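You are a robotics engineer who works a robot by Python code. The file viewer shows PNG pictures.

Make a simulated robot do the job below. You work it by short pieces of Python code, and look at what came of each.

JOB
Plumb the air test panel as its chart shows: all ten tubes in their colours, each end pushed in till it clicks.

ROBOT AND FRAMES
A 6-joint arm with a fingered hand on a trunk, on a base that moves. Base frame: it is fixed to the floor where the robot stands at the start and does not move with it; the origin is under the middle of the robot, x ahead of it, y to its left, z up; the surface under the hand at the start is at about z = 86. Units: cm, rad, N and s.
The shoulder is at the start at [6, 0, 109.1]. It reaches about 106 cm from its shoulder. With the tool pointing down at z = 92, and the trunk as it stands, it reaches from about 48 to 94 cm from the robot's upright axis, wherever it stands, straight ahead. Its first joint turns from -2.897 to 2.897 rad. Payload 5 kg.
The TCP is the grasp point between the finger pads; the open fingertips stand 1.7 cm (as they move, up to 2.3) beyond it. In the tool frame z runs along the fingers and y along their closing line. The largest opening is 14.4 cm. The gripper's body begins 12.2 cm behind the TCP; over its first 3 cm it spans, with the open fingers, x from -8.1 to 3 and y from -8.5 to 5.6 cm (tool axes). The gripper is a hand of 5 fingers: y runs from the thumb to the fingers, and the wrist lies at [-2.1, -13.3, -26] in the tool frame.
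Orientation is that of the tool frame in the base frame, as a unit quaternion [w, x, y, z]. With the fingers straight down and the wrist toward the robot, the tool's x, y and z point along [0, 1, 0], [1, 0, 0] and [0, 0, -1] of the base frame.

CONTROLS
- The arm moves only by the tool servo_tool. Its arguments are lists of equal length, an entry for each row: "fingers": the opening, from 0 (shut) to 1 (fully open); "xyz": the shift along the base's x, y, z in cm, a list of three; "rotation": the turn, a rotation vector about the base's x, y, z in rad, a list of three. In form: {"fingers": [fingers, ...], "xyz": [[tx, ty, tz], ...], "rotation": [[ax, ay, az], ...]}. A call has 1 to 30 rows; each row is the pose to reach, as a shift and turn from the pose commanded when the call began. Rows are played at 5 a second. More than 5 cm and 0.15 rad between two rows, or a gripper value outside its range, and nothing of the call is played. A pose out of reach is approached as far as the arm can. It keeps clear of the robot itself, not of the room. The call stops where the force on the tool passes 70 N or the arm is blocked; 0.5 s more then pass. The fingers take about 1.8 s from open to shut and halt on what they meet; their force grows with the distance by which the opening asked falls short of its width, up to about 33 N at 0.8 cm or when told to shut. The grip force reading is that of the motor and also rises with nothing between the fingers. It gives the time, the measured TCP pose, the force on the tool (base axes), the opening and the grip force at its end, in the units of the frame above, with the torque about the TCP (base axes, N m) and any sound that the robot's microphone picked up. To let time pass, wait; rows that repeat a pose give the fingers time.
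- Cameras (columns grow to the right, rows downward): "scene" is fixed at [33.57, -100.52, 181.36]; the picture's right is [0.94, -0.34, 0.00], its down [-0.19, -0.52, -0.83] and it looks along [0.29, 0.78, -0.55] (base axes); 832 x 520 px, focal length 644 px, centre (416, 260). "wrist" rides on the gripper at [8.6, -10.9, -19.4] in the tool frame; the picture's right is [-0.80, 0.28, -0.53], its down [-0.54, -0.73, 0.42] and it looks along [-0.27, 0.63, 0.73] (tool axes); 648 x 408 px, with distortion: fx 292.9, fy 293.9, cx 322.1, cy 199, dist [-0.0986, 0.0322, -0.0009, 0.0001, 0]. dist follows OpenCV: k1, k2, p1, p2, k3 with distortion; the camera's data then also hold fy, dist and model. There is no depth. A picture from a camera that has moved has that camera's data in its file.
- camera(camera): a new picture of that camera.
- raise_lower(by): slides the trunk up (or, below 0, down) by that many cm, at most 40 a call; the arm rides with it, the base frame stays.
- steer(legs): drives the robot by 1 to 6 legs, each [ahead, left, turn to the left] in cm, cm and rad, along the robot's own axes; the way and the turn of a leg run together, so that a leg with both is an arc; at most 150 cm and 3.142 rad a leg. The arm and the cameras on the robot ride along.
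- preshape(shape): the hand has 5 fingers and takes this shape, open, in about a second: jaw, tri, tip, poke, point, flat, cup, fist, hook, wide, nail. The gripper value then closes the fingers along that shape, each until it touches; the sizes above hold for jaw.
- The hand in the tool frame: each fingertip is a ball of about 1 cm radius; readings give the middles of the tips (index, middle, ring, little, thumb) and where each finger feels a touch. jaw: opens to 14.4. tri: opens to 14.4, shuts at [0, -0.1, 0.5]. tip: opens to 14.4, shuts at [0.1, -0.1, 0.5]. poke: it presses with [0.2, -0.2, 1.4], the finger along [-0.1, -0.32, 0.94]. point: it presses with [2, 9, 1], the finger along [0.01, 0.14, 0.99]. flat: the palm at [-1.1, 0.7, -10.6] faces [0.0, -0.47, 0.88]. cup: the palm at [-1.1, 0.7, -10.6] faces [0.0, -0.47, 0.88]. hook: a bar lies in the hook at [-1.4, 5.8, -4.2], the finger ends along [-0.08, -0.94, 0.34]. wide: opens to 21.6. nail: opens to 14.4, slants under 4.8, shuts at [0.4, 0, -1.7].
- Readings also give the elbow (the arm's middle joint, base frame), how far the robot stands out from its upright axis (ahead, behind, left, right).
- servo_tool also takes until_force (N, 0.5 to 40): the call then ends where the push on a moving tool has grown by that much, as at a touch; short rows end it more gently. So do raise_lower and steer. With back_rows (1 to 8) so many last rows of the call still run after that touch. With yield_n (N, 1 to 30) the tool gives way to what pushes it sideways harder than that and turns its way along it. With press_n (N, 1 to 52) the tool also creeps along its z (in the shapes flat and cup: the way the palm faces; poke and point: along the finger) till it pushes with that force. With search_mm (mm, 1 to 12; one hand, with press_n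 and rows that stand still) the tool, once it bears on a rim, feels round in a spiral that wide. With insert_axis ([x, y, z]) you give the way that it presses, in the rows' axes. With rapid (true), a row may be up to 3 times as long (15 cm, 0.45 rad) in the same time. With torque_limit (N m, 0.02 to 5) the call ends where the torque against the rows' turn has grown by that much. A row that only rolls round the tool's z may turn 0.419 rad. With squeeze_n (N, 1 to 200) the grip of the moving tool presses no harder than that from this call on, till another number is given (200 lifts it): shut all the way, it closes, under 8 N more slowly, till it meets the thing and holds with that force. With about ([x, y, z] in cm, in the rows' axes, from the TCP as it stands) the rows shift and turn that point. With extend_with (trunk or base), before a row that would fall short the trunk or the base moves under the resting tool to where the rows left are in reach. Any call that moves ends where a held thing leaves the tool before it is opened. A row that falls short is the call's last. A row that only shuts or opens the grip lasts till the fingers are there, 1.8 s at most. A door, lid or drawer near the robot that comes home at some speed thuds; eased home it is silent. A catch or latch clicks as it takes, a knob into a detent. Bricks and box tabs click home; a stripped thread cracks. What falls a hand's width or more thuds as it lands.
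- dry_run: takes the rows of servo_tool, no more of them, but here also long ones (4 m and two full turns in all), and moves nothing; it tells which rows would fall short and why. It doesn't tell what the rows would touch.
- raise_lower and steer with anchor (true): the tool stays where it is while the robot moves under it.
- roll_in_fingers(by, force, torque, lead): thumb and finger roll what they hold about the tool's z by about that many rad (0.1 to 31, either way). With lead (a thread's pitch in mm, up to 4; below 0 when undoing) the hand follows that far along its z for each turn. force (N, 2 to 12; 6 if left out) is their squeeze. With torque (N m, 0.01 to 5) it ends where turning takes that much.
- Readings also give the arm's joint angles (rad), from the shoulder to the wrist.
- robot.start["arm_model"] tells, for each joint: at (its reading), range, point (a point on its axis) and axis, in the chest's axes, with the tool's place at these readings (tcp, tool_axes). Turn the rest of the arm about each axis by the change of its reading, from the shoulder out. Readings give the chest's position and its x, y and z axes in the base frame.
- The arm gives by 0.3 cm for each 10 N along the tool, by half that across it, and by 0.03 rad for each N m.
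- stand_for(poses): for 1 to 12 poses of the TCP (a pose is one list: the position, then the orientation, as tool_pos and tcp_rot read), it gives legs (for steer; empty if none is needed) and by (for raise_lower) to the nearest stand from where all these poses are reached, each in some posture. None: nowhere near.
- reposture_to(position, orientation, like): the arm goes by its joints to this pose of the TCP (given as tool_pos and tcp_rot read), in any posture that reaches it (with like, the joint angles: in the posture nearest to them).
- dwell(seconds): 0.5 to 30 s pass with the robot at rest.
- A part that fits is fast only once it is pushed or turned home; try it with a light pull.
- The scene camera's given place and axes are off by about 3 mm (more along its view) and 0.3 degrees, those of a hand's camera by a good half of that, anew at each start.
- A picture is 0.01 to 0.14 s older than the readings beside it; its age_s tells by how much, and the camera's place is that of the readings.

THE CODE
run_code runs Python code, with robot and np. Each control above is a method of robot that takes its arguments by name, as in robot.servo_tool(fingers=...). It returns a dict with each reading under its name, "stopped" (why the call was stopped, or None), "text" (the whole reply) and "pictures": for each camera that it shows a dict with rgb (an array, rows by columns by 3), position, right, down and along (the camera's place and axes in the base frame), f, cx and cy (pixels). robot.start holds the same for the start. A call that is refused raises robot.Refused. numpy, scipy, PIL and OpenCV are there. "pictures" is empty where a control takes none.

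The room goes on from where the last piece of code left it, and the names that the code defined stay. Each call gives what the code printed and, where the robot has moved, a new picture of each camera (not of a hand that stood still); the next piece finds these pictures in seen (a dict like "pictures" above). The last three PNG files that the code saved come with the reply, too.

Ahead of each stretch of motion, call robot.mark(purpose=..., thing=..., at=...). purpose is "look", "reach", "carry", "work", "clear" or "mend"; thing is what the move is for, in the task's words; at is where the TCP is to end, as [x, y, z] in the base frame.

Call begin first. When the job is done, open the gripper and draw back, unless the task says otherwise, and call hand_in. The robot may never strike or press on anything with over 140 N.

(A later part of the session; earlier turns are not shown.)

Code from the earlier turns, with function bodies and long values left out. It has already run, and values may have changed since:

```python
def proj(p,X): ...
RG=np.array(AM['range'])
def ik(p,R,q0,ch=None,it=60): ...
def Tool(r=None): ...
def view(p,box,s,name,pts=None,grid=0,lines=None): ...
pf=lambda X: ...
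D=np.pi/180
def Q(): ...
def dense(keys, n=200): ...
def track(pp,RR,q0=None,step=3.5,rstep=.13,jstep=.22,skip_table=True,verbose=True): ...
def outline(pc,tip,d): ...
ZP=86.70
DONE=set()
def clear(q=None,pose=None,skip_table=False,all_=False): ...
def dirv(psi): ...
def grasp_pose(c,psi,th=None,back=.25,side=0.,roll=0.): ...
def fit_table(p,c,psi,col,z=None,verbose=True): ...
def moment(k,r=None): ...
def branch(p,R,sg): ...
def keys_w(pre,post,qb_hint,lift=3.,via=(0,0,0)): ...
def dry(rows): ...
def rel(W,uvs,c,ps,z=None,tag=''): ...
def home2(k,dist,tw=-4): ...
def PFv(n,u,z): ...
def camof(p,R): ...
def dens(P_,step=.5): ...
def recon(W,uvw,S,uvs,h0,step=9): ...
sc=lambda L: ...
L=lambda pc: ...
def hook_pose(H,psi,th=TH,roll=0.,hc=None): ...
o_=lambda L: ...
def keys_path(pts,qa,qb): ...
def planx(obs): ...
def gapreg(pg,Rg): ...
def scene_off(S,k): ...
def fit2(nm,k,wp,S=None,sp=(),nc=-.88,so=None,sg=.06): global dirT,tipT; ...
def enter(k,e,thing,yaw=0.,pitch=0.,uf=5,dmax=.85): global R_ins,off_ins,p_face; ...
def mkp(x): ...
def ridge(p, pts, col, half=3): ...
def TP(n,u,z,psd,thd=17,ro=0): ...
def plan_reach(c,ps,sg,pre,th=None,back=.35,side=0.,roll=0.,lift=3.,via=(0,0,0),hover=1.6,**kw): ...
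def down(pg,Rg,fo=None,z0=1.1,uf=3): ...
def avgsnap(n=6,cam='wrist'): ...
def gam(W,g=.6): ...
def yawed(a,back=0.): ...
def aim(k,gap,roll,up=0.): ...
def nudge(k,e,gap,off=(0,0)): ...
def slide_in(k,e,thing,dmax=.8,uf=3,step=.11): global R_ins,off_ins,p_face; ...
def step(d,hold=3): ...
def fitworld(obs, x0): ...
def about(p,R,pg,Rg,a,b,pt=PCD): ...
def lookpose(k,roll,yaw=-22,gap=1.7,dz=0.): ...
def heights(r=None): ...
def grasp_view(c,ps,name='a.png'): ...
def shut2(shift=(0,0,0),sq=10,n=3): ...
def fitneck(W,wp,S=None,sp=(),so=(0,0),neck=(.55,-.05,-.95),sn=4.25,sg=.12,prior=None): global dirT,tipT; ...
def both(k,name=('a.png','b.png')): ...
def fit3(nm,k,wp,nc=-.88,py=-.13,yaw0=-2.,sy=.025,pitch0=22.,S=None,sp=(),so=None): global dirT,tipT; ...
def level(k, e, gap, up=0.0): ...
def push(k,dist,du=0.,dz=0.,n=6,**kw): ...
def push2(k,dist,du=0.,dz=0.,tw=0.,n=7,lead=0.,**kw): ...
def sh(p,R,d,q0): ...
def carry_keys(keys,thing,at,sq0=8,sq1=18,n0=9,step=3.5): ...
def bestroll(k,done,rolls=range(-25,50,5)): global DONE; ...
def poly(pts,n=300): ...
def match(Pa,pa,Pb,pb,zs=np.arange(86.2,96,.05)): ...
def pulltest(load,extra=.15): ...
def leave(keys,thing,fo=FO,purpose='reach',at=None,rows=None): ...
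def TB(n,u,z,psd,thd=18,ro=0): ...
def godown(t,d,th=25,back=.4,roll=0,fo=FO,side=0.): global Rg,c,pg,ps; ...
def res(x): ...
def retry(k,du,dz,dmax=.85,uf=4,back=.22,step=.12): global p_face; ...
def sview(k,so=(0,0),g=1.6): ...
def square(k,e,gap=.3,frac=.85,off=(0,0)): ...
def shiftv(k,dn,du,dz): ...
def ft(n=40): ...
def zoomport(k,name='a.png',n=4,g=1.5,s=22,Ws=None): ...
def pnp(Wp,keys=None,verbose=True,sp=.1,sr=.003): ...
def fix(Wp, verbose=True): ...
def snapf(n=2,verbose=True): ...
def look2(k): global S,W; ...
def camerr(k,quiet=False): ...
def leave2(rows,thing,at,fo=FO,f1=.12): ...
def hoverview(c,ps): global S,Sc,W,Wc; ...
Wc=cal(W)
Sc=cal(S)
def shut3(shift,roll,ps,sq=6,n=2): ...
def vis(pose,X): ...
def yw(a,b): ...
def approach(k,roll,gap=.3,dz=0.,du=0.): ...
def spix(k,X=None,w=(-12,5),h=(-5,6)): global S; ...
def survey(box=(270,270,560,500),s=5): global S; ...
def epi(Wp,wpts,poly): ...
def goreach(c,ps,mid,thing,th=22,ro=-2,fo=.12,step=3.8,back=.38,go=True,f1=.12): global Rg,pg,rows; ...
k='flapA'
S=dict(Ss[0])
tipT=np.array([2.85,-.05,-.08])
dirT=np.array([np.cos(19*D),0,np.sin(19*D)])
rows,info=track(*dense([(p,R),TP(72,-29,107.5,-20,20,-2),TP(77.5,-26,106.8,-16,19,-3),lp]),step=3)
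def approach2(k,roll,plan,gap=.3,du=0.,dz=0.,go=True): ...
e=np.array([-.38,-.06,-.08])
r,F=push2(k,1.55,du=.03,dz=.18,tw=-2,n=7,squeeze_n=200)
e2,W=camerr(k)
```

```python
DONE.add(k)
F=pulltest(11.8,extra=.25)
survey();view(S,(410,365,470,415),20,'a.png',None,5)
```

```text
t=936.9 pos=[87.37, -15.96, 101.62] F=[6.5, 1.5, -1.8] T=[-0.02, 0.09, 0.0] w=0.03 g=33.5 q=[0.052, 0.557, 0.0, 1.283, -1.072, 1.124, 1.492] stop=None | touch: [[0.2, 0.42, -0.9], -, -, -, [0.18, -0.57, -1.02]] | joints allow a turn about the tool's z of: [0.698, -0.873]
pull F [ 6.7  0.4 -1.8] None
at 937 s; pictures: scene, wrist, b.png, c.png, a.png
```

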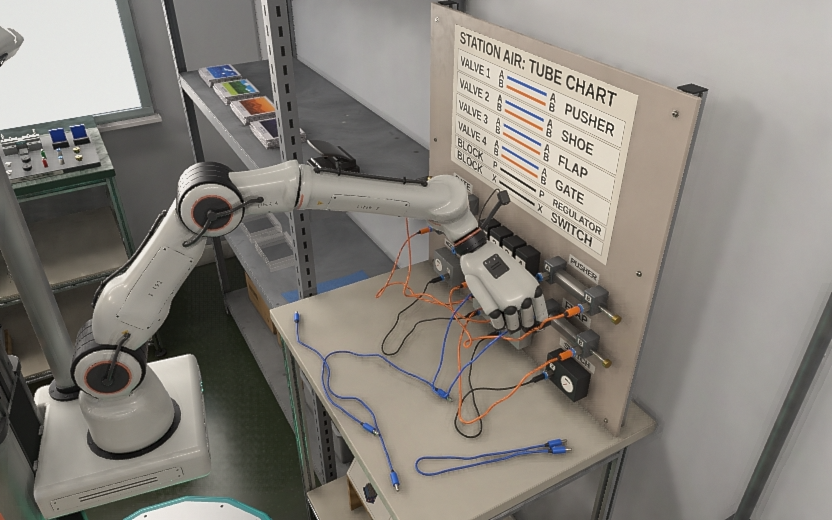

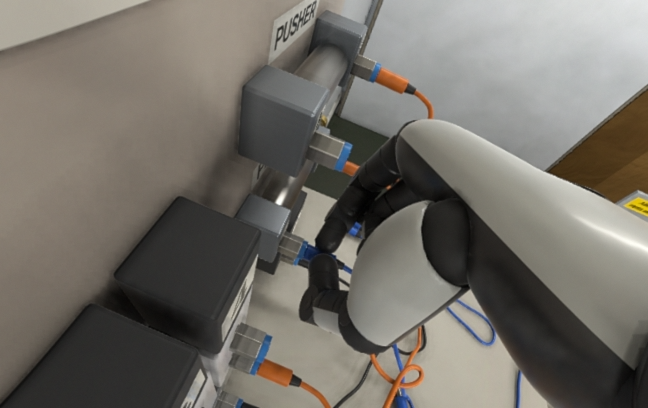

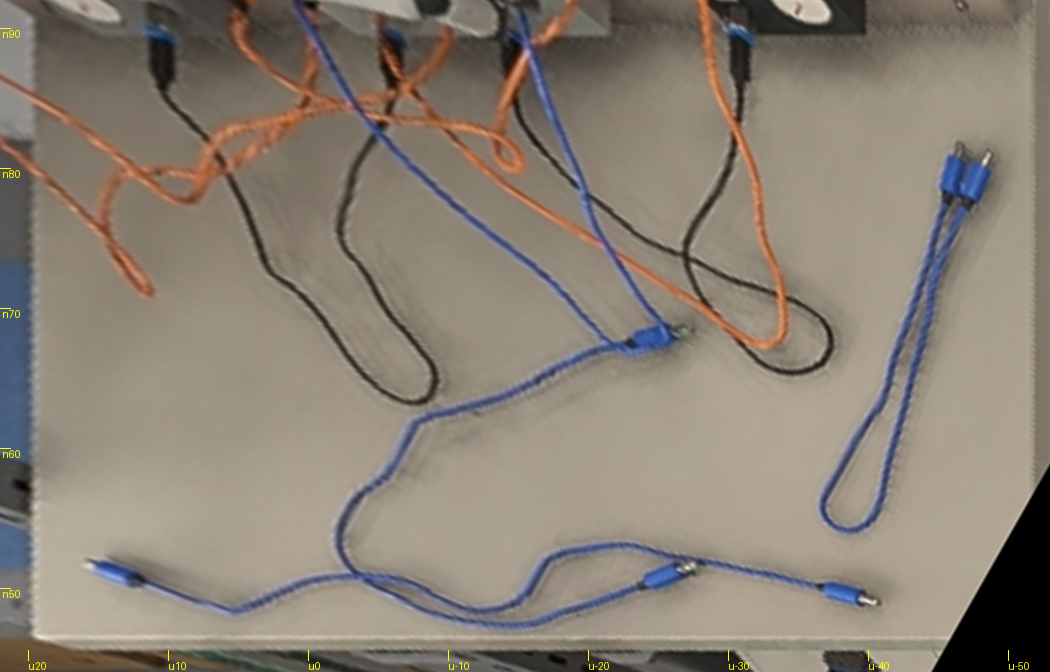

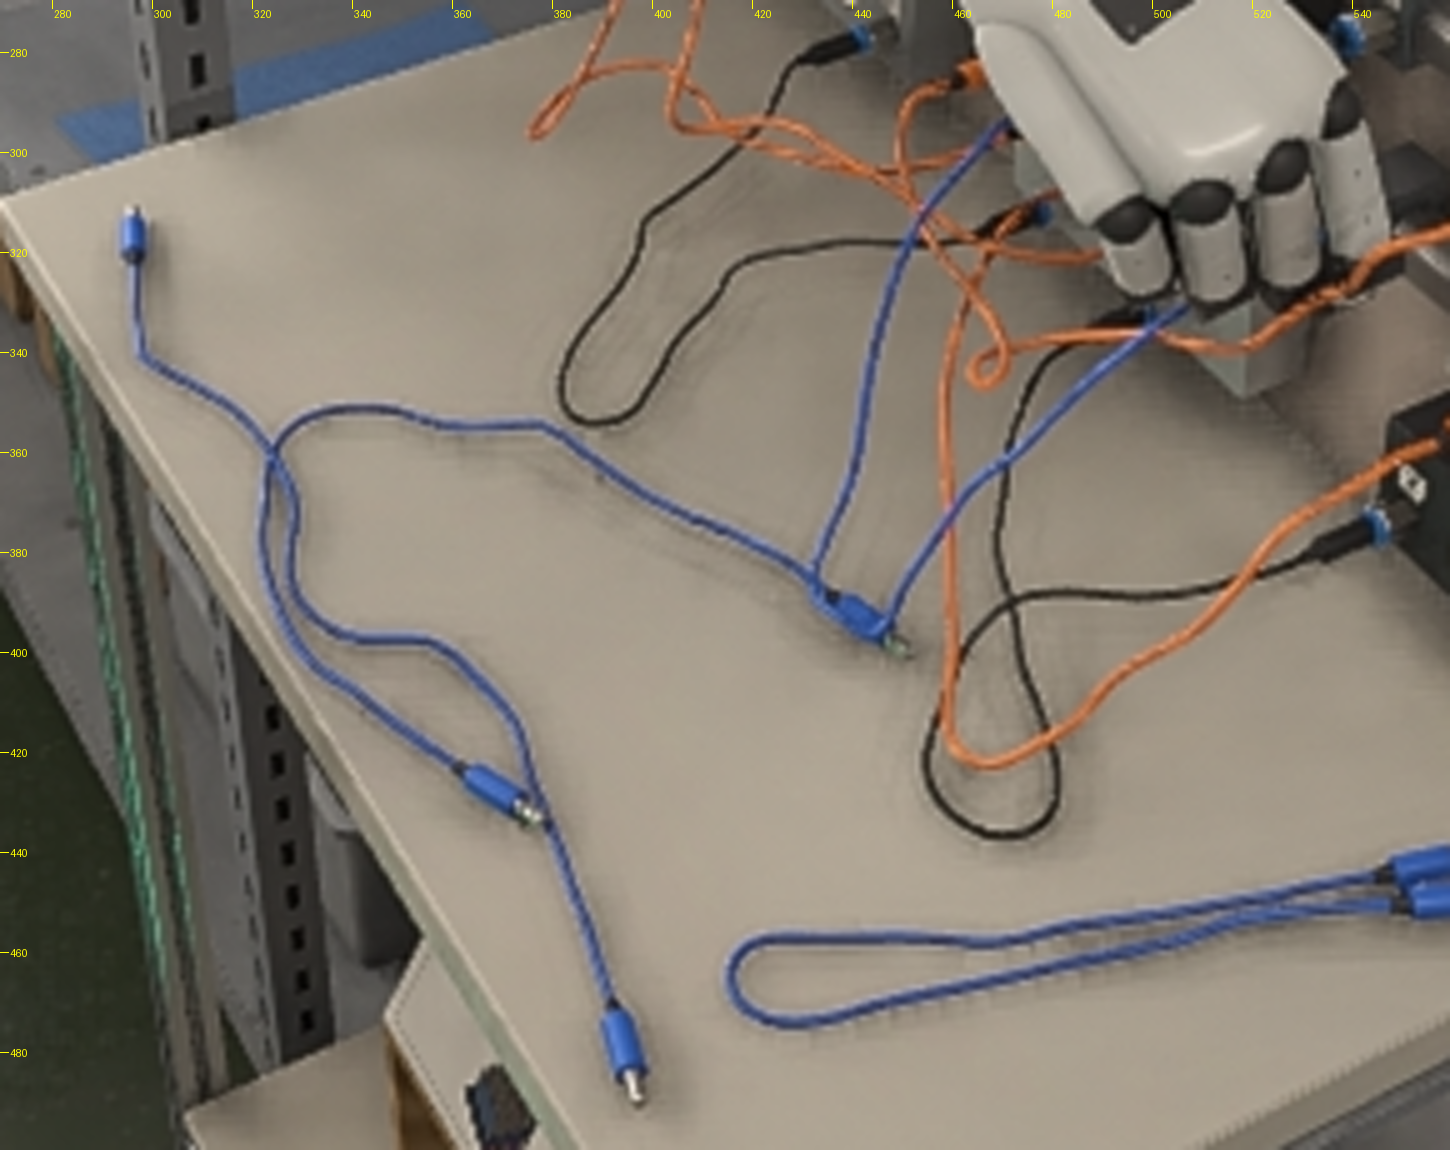

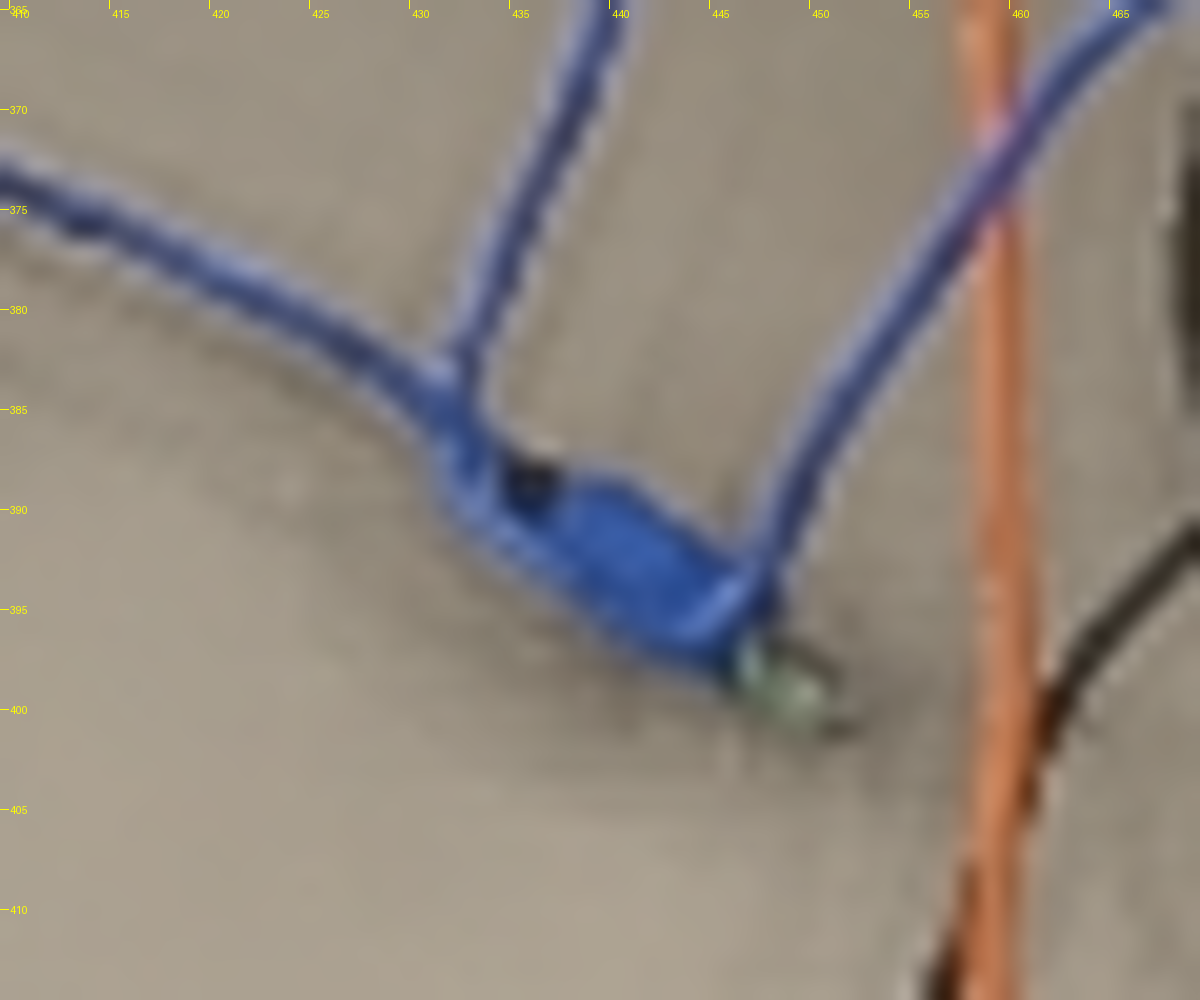

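```python
c4,ps4=fit_table(S,PFv(51.2,13.7,ZP),82*D,'blue')
c3,ps3=fit_table(S,PFv(49.7,-38.3,ZP),-90*D,'blue')
cl,psl=fit_table(S,PFv(50.9,-25.5,ZP),-62*D,'blue')
for psd in (50,60,70,80,90,110,130,150,180):
  out=[]
  for sg in (1,-1):
    try:
        qb=branch(*grasp_pose(c4,psd*D,22*D,back=.38,roll=-2*D),sg);out+=[qb.round(2),clear(qb,skip_table=True,all_=True)[1]]
    except Exception as ex: out+=[None]
  print(psd,*out)
view(S,(310,345,345,385),25,'a.png',None,5)
```

```text
plug [48.11 21.71 86.7 ] nuz [51.03 13.49 86.7 ] psi 80.7 corr 0.908
plug [ 55.19 -29.64  86.7 ] nuz [ 49.56 -38.32  86.7 ] psi -95.1 corr 0.924
plug [ 54.26 -16.83  86.7 ] nuz [ 50.75 -25.53  86.7 ] psi -58.4 corr 0.904
50 None None
60 None None
70 None None
80 None None
90 None None
110 None None
130 [-0.11  0.05  0.    2.46  1.14  0.77 -1.79] (6.8, 'post:pip') [-0.11  0.05  0.    2.46 -1.6  -0.77  1.75] (6.8, 'post:pip')
150 [-0.09  0.2   0.    2.27  0.81  1.03 -1.92] (4.7, 'post:pip') [-0.09  0.2   0.    2.27 -1.78 -1.03  1.77] (4.7, 'post:pip')
180 [-0.16  0.39  0.    1.98  0.41  1.4  -2.16] (3.1, 'post:pip') [-0.16  0.39  0.    1.98 -1.94 -1.4   1.77] (3.1, 'post:pip')
at 937 s; pictures: a.png
```

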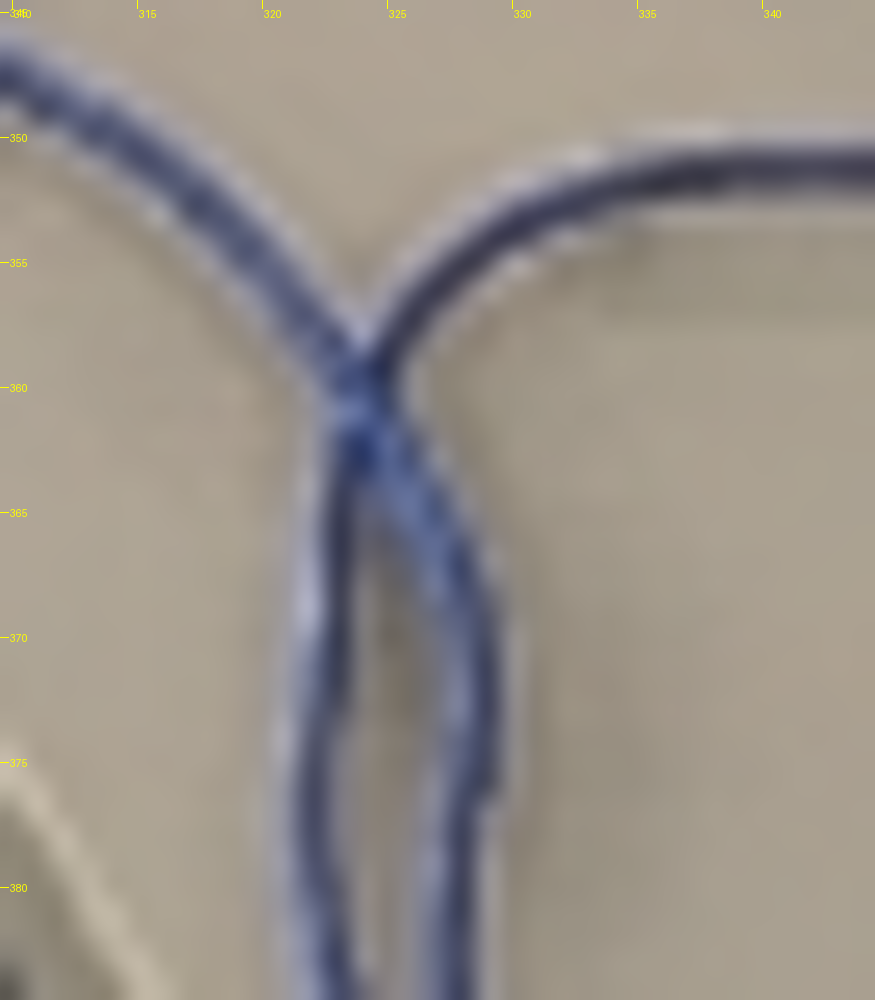

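```python
c,ps=c3,ps3
r=goreach(c,ps,[TP(74,-29,108,-3,20,-2),TP(62,-33,106,-42,21,-2),TP(51.5,-37.5,96,-85,22,-2)],'long blue tube end',go=False)
print([pf(x[0]).round(0).tolist() for x in rows])
r=goreach(c,ps,[TP(74,-29,108,-3,20,-2),TP(62,-33,106,-42,21,-2),TP(51.5,-37.5,96,-85,22,-2)],'long blue tube end')
```

```text
{'ok': True, 'n': 19, 'lim': 0.5, 'minj6': 1.12, 'clear': (0.8, 'flapA:idx'), 'qend': array([ 0.31,  0.65,  0.  ,  1.5 , -1.11,  2.  ,  2.5 ])}
at grasp [ 0.31  0.68  0.    1.51 -1.08  1.95  2.54] [(1.1, 'table:thb2'), (11.2, 'flapA:wrist'), (13.3, 'lockout:idx')] wrist [ 66. -30. 109.] cam [ 61. -42. 107.]
[[83.0, -30.0, 103.0], [79.0, -30.0, 105.0], [76.0, -30.0, 106.0], [74.0, -29.0, 107.0], [71.0, -29.0, 107.0], [69.0, -30.0, 107.0], [67.0, -31.0, 106.0], [65.0, -32.0, 106.0], [63.0, -33.0, 105.0], [61.0, -34.0, 105.0], [59.0, -34.0, 104.0], [57.0, -35.0, 103.0], [56.0, -36.0, 101.0], [54.0, -37.0, 99.0], [52.0, -37.0, 97.0], [51.0, -38.0, 95.0], [50.0, -38.0, 92.0], [49.0, -38.0, 89.0], [49.0, -38.0, 88.0]]
{'ok': True, 'n': 19, 'lim': 0.5, 'minj6': 1.12, 'clear': (0.8, 'flapA:idx'), 'qend': array([ 0.31,  0.65,  0.  ,  1.5 , -1.11,  2.  ,  2.5 ])}
at grasp [ 0.31  0.68  0.    1.51 -1.08  1.95  2.54] [(1.1, 'table:thb2'), (11.2, 'flapA:wrist'), (13.3, 'lockout:idx')] wrist [ 66. -30. 109.] cam [ 61. -42. 107.]
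t=944.0 pos=[54.6, -29.71, 87.74] F=[0.2, 0.1, 0.0] T=[-0.01, 0.02, 0.01] w=1.75 g=0.1 q=[0.318, 0.646, 0.0, 1.504, -1.11, 1.998, 2.505] stop=None | joints allow a turn about the tool's z of: [0.698, -2.967]
at 944 s; pictures: scene, wrist, a.png, b.png
```

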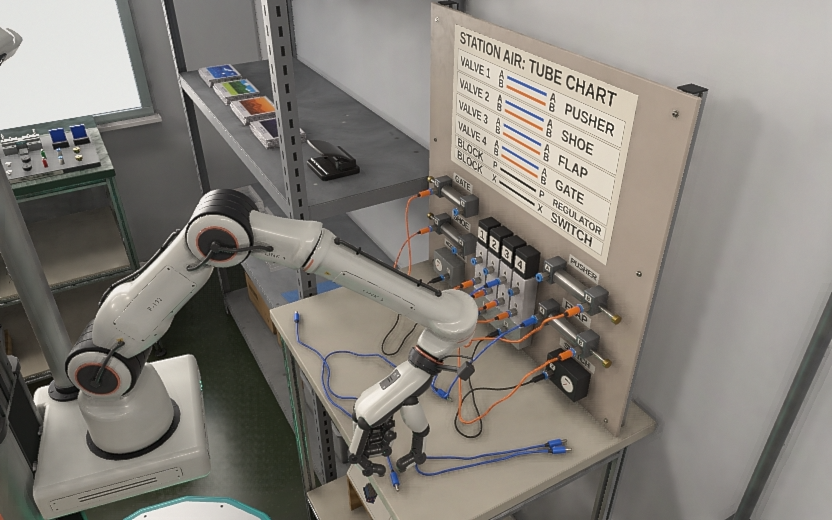

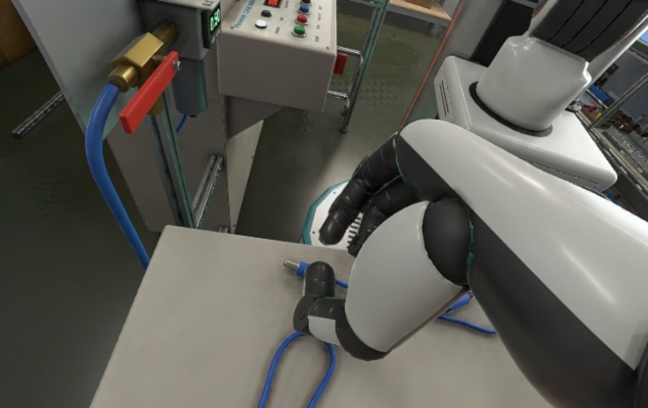

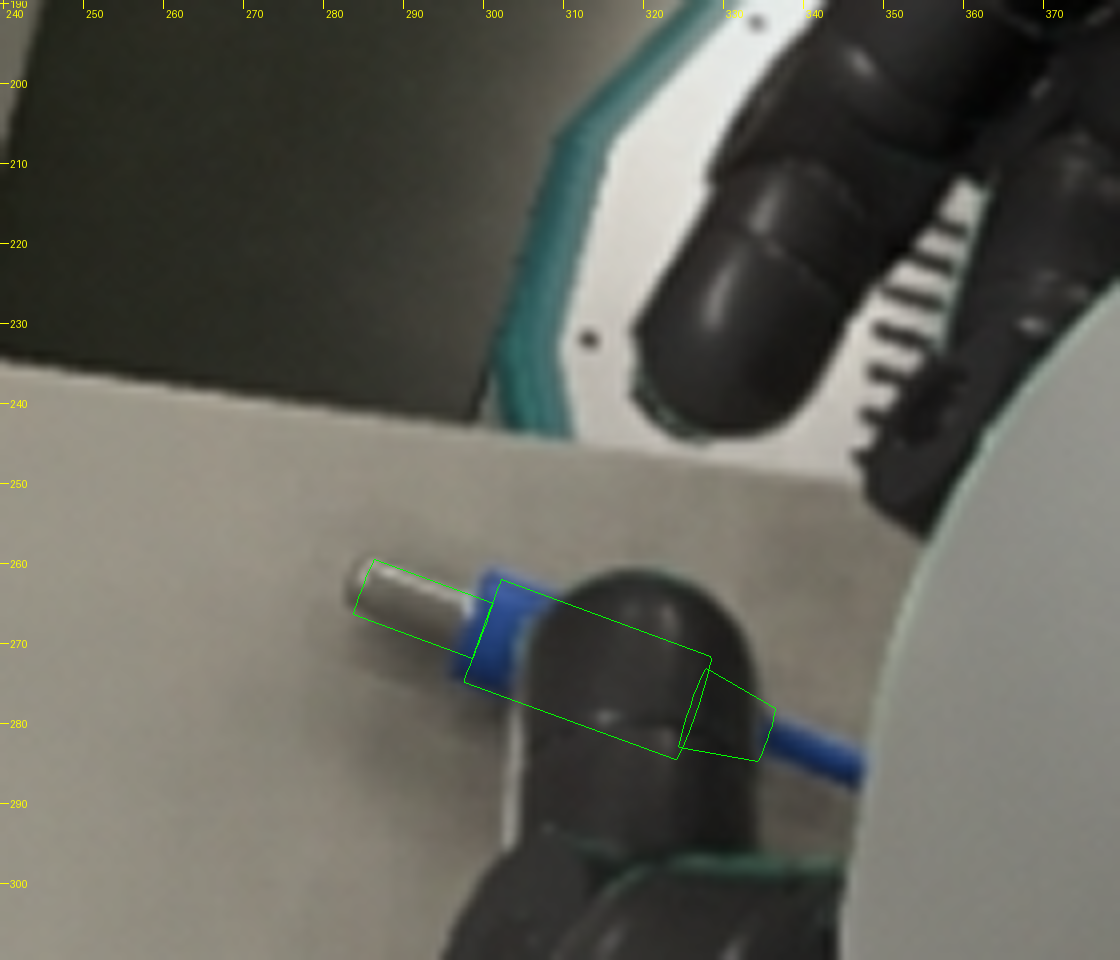

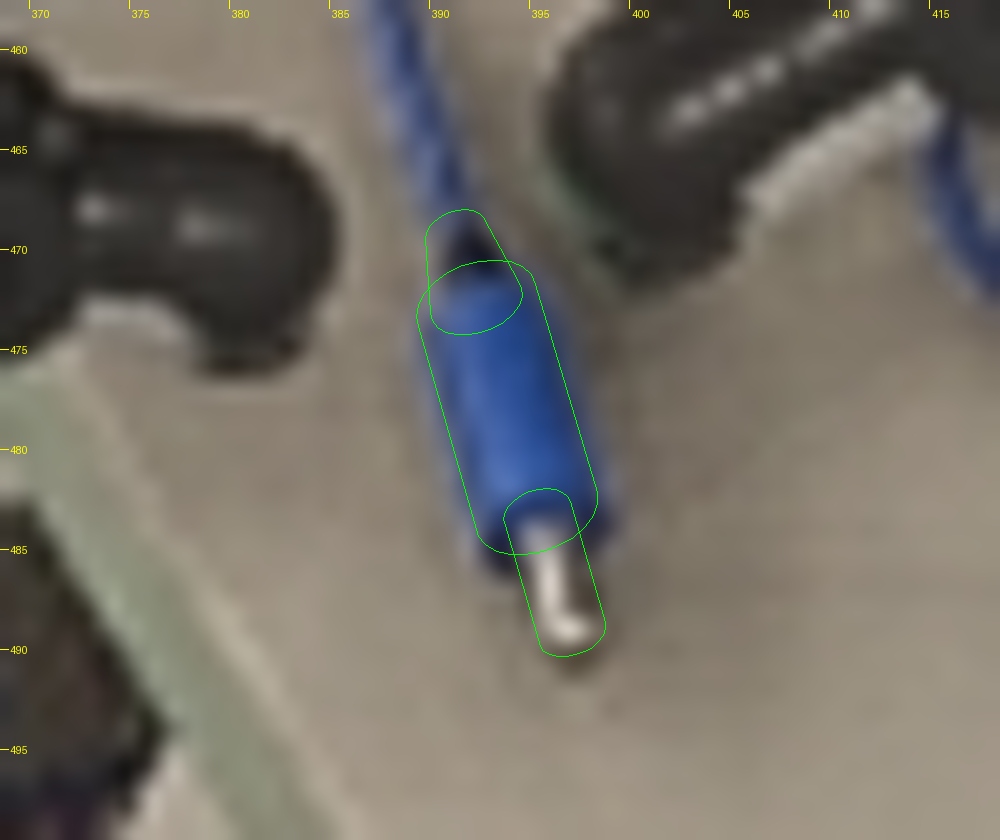

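```python
import inspect
t,d=fitworld([(Wc,0,(283.9,262.3),.5),(Wc,1.3,(297.8,267.2),.6),(Wc,4.75,(336.5,280.7),1.5),(Sc,1.3,(395.7,484.4),.5),(Sc,0,(397,489.6),.5),(Sc,3.6,(392.4,473),.7)],[*(c+2.45*dirv(ps)),ps,0])
view(W,(240,190,380,310),8,'a.png',None,10,outline(Wc,t,d))
u=proj(Sc,c);view(S,(u[0]-25,u[1]-20,u[0]+25,u[1]+22),20,'b.png',None,5,outline(Sc,t,d))
```

```text
tip [ 48.88 -40.84  86.68] centre [ 49.48 -38.46  86.72] psi,pitch down [-94.8   0.7] res [-0.9 -0.4  0.8  0.4  0.9  0.5 -0.6 -1.   0.4  0.9 -0.1  0.4]
at 944 s; pictures: a.png, b.png
```

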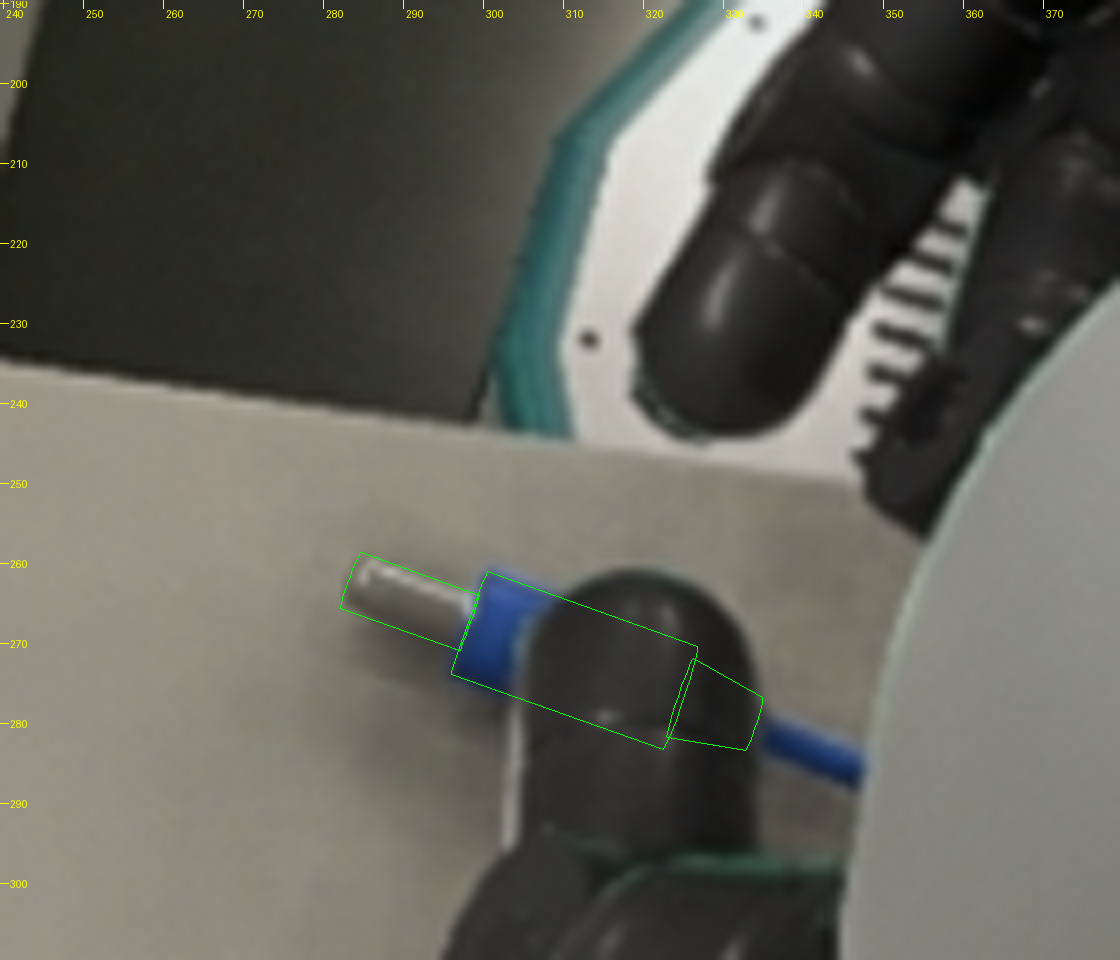

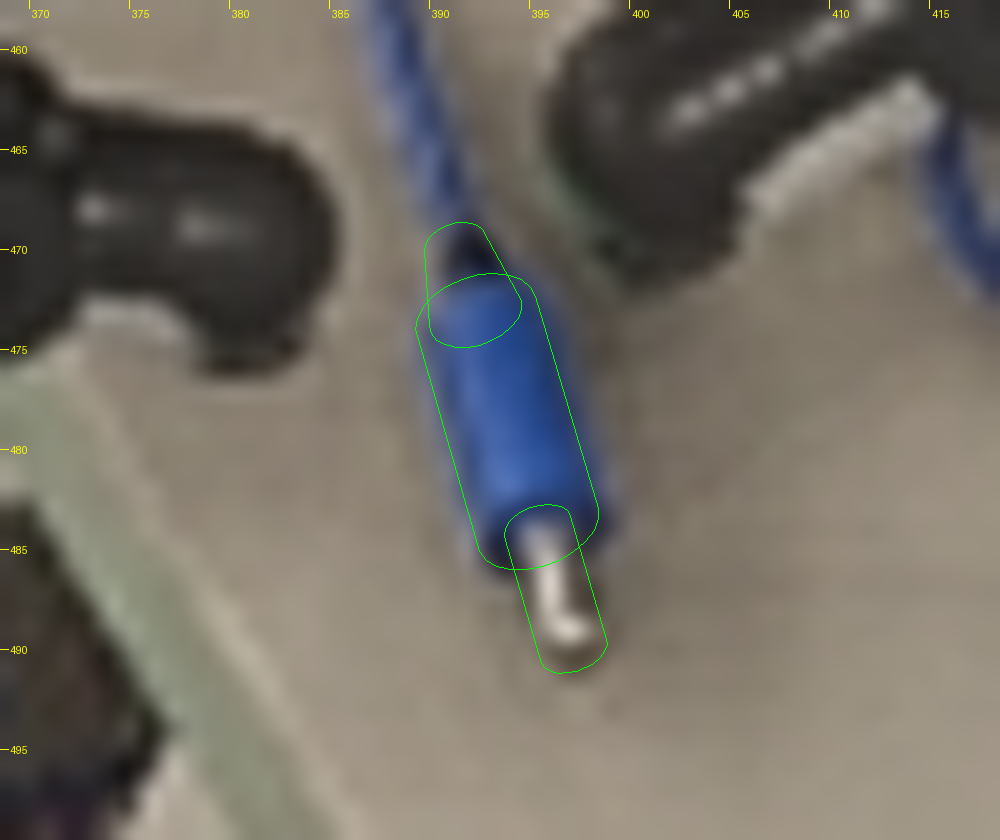

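```python
robot.mark(purpose='reach',thing='blue tube end for valve 2 A',at=(t-2.45*d).tolist())
W=godown(t,d,th=22,back=.4,fo=.12,roll=-2,side=.05)
```

```text
cmd-cam [ 0.42  0.23 -0.01]
t=946.5 pos=[54.69, -29.67, 85.45] F=[0.6, 0.2, 1.3] T=[0.02, -0.05, 0.0] w=1.73 g=0.0 q=[0.314, 0.681, 0.0, 1.508, -1.084, 1.946, 2.545] stop=stopped in row 9: the force on the tool changed by as much as was asked; the commanded pose now lies on the row's line, as far along as the tool got | touch: [-, -, -, -, [-0.37, -2.34, -0.7]] | joints allow a turn about the tool's z of: [0.698, -2.967] | stopped in row 9: the force on the tool changed by as much as was asked; the commanded pose now lies on the row's line, as far along as the tool got
ball heights [1.07, 1.11]
centre in tool [ 0.62 -0.16 -0.93] dir [ 0.92 -0.    0.39] back 0.31 [[0.41, 1.84, -1.62], [-1.16, -0.6, -6.74], [-3.56, -1.03, -7.91], [-5.15, -1.23, -8.73], [0.33, -1.96, -1.84]]
at 946 s; pictures: scene, wrist, a.png
```

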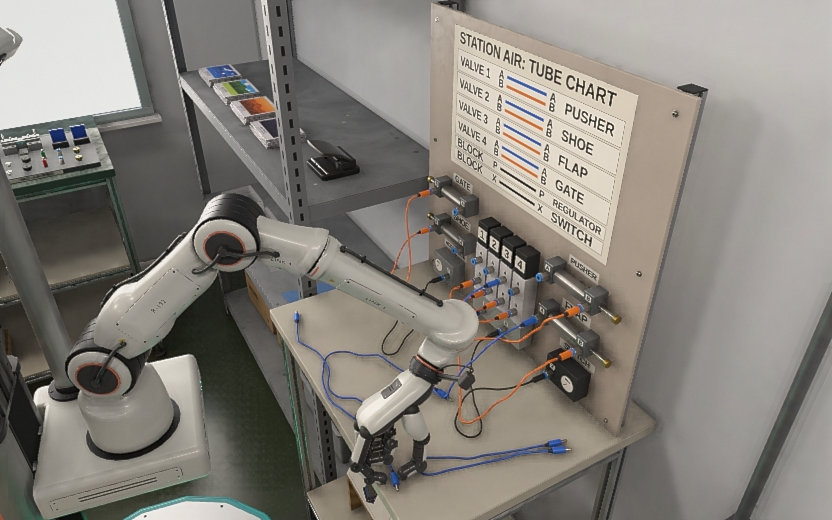

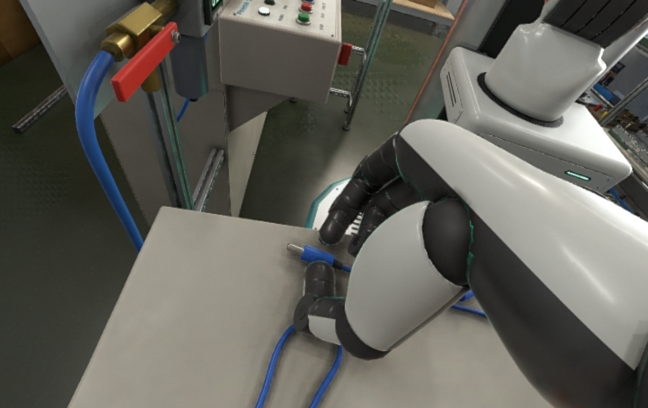

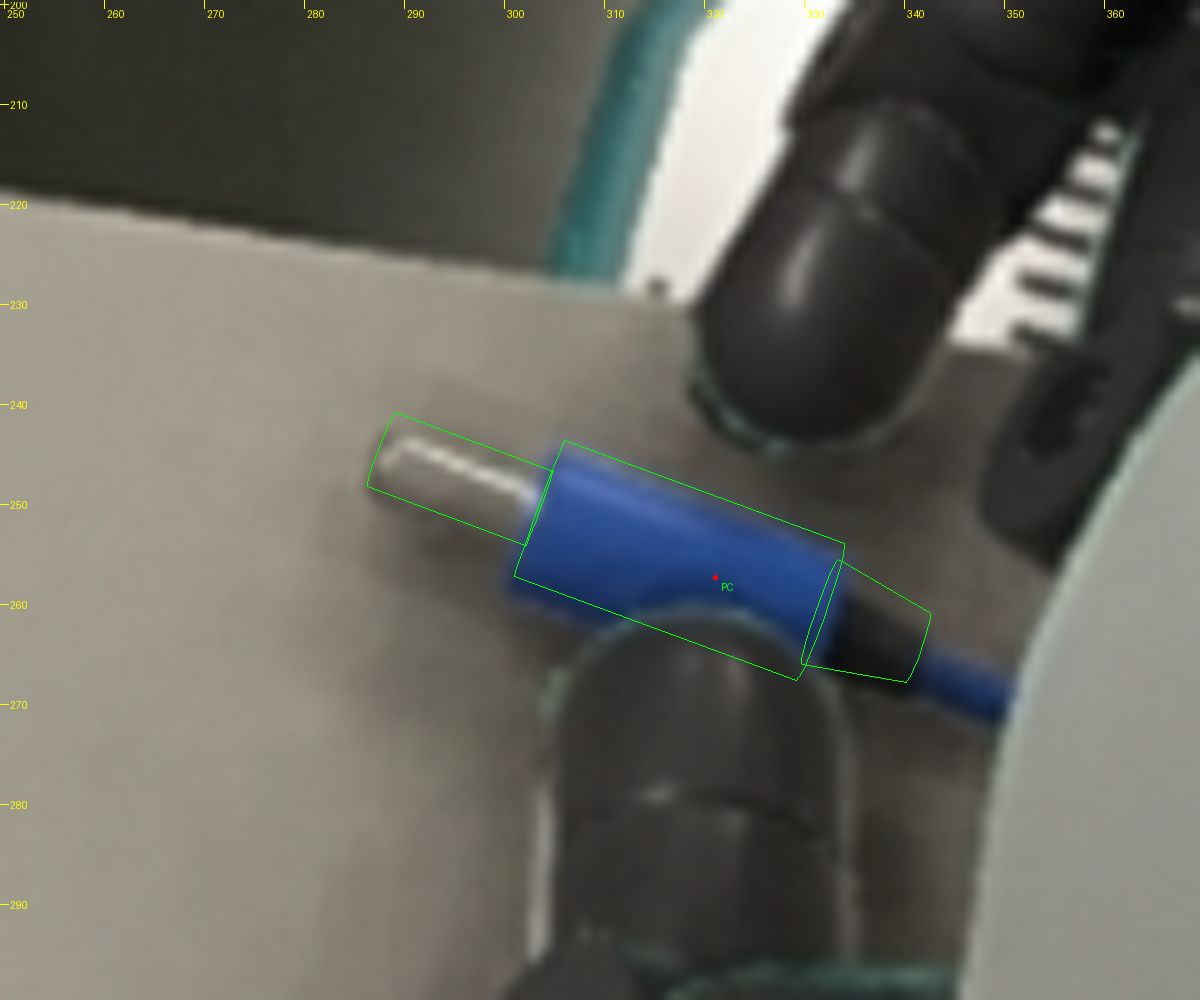

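```python
robot.mark(purpose='work',thing='pinch blue tube end',at=Tool()[0].tolist())
r=shut3(.17*dirv(ps+np.pi/2)-.08*dirv(ps),0,ps)
W=grasp_view(c,ps)
survey()
print(tipT,dirT)
```

```text
t=947.4 pos=[54.85, -29.63, 85.51] F=[-0.3, -0.9, 2.0] T=[0.0, -0.04, 0.02] w=0.69 g=6.0 q=[0.314, 0.684, 0.0, 1.504, -1.086, 1.948, 2.543] stop=None | touch: [[0.34, 0.47, -1.34], -, -, -, [-0.21, -1.46, -1.0]] | joints allow a turn about the tool's z of: [0.698, -2.967]
[[0.57, 1.31, -1.64], [-1.24, -0.49, -6.75], [-3.56, -1.03, -7.91], [-5.15, -1.23, -8.73], [0.26, -1.57, -1.76]] [1.2, 1.08]
[ 2.96 -0.04 -0.13] [0.94 0.04 0.33]
at 948 s; pictures: scene, wrist, a.png, b.png, c.png
```

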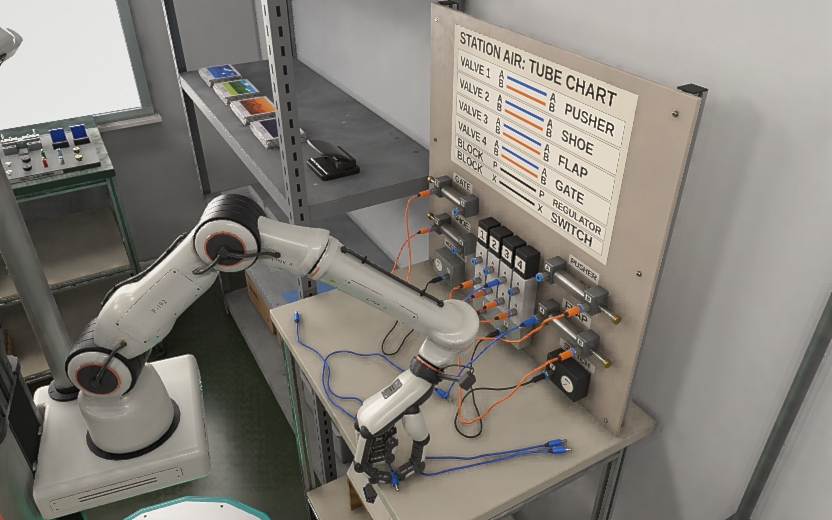

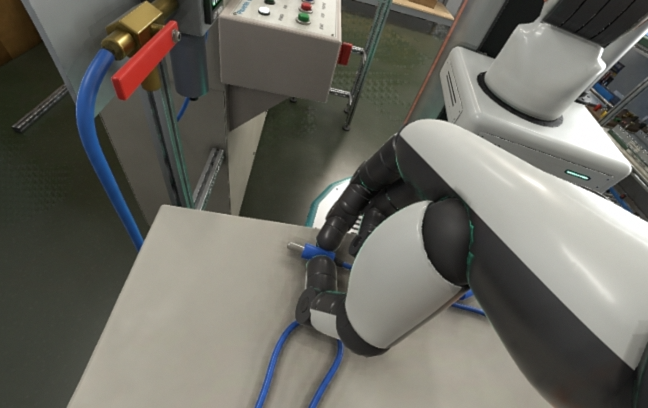

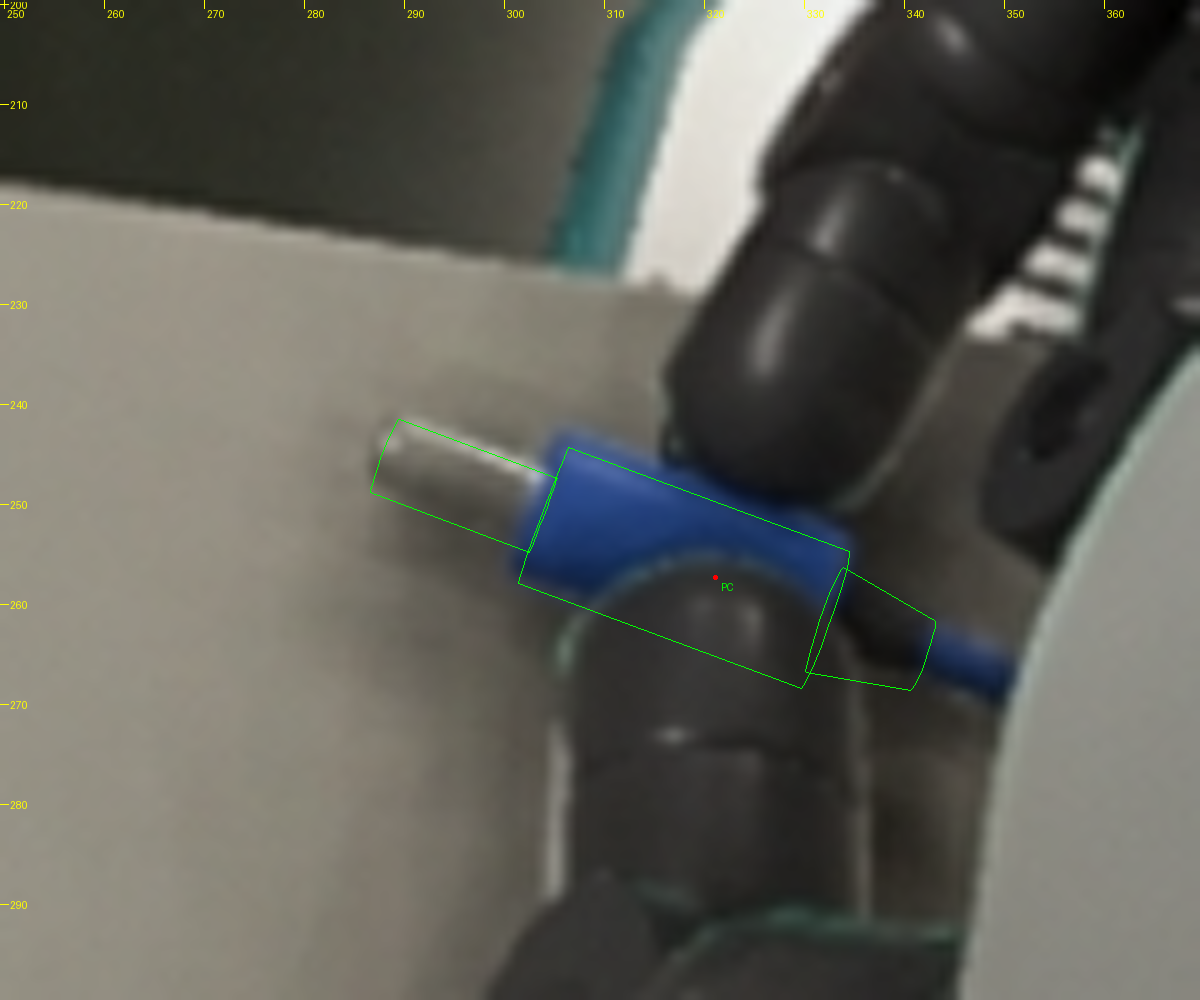

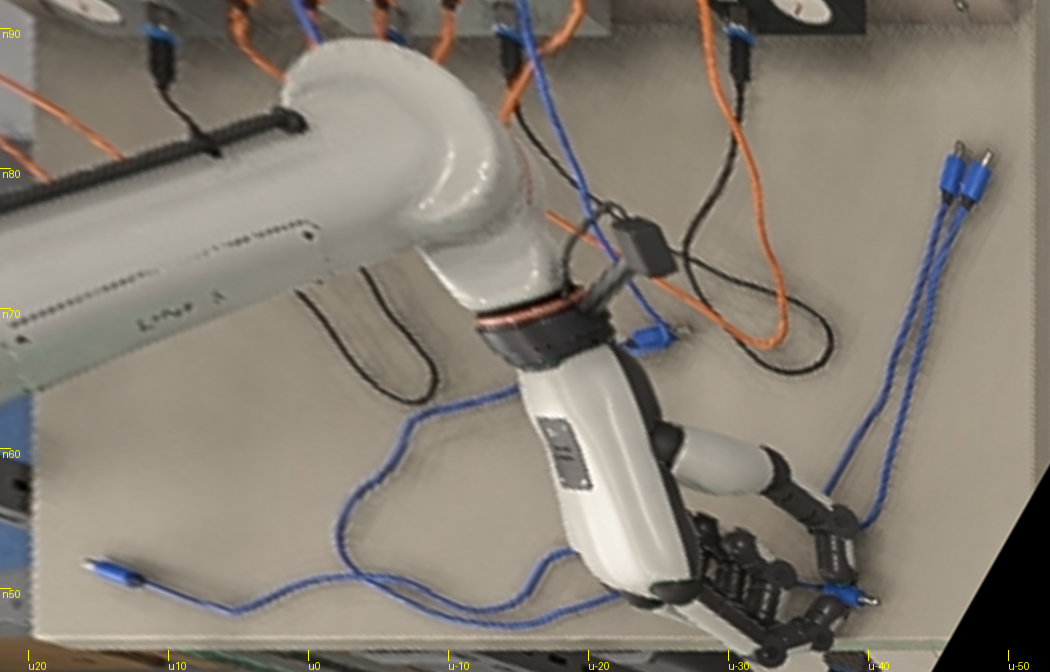

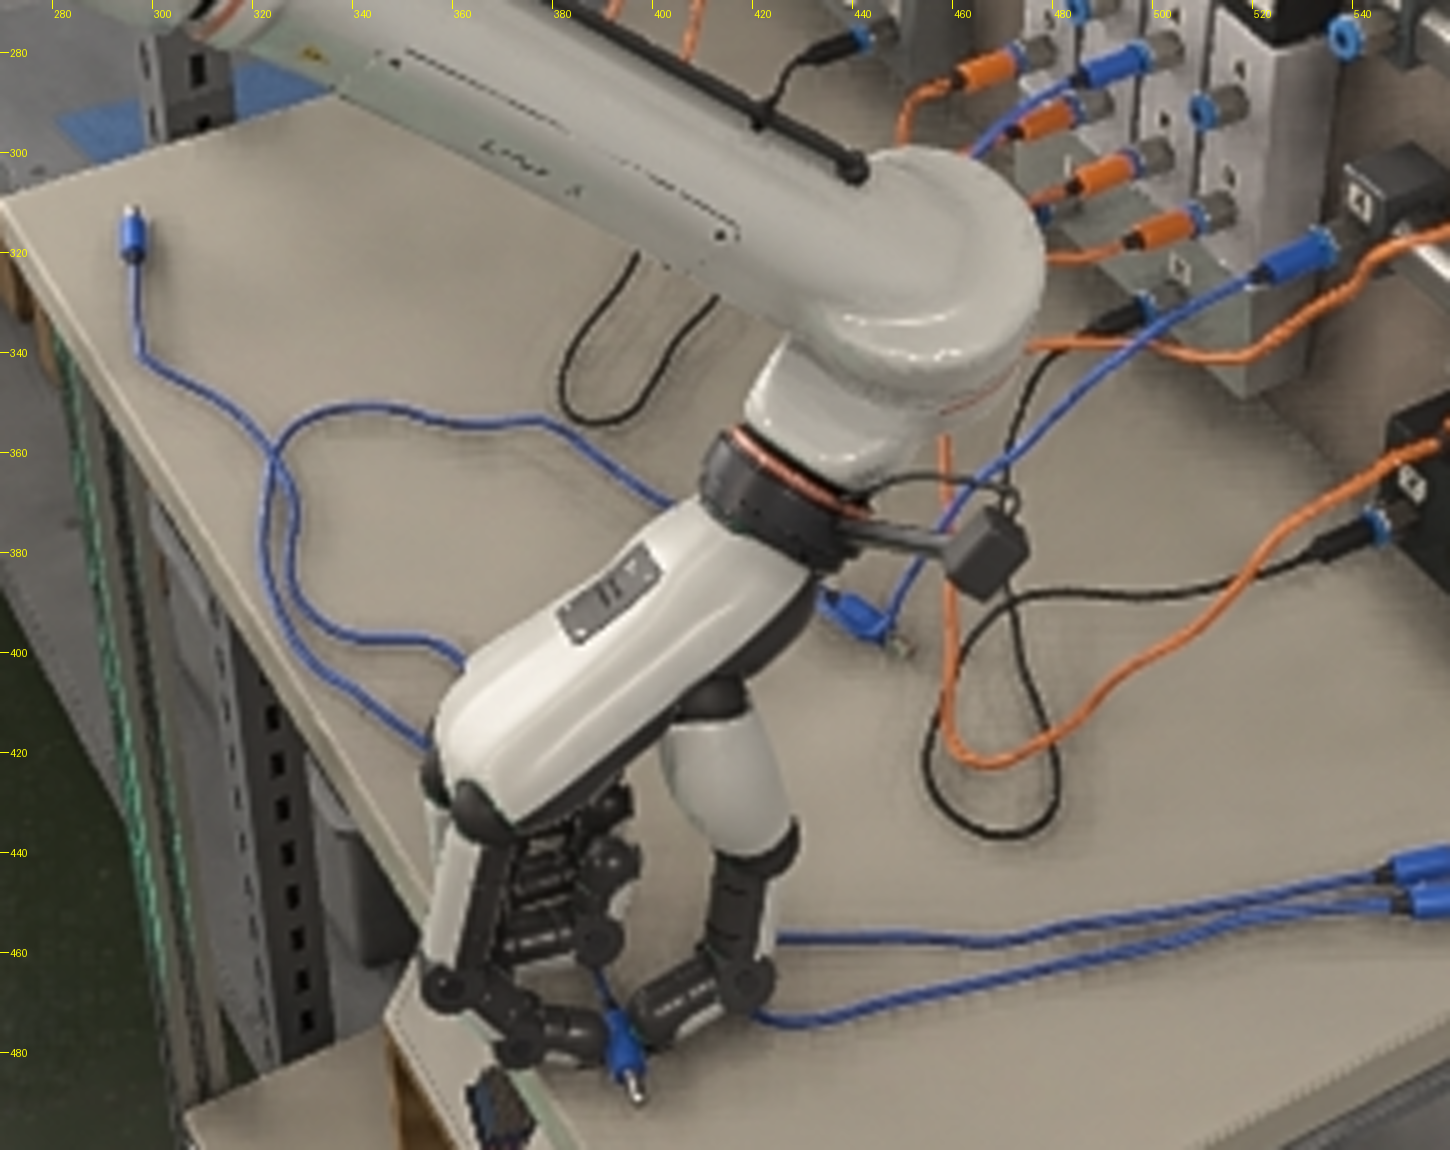

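```python
k='2A';roll=-7
tipT=np.array([2.95,-.13,.05]);dirT=np.array([np.cos(21.5*D),0,np.sin(21.5*D)])
p,R=Tool()
pl,Rl=lookpose(k,roll,yaw=-22,gap=2.0,dz=.4)
keys=[(p,R),(p+[0,0,1.2],R),(p+[0,0,2.8],R),TP(51,-36.5,97,-85,20),TP(57,-31,105,-62,20,-3),TP(68,-21,109.5,-32,20,-5),TP(76.5,-14,107.5,-16,21,-7),(pl,Rl)]
rows,info=track(*dense(keys),step=3.3)
for ro in (-12,-7,0):
    qf=ik(*aim(k,-1.6,ro),info['qend'])[0];print(ro,qf.round(2),clear(qf,skip_table=True,all_=True)[:3])
print(RG)
```

```text
{'ok': True, 'n': 19, 'lim': 0.46, 'minj6': 1.82, 'clear': (1.0, 'table:thb2'), 'qend': array([-0.3 ,  0.62,  0.  ,  1.18, -1.41,  1.82,  1.76])}
-12 [-0.27  0.52  0.    1.38 -1.39  1.37  1.77] [(1.3, '1A:thb2'), (1.3, '3A:idx2'), (2.5, 'parts:idx')]
-7 [-0.24  0.5   0.    1.37 -1.28  1.33  1.73] [(0.9, '3A:idx2'), (1.3, '1A:thb2'), (2.5, 'parts:idx')]
0 [-0.2   0.49  0.    1.35 -1.12  1.29  1.66] [(0.4, '3A:idx2'), (1.3, '1A:thb2'), (2.5, 'parts:idx')]
[[-2.86  2.86]
 [-1.47  2.06]
 [ 0.    0.  ]
 [ 0.03  2.57]
 [-2.86  2.86]
 [-2.86  2.86]
 [-3.    3.  ]]
at 948 s; pictures: none, as the robot has not moved
```

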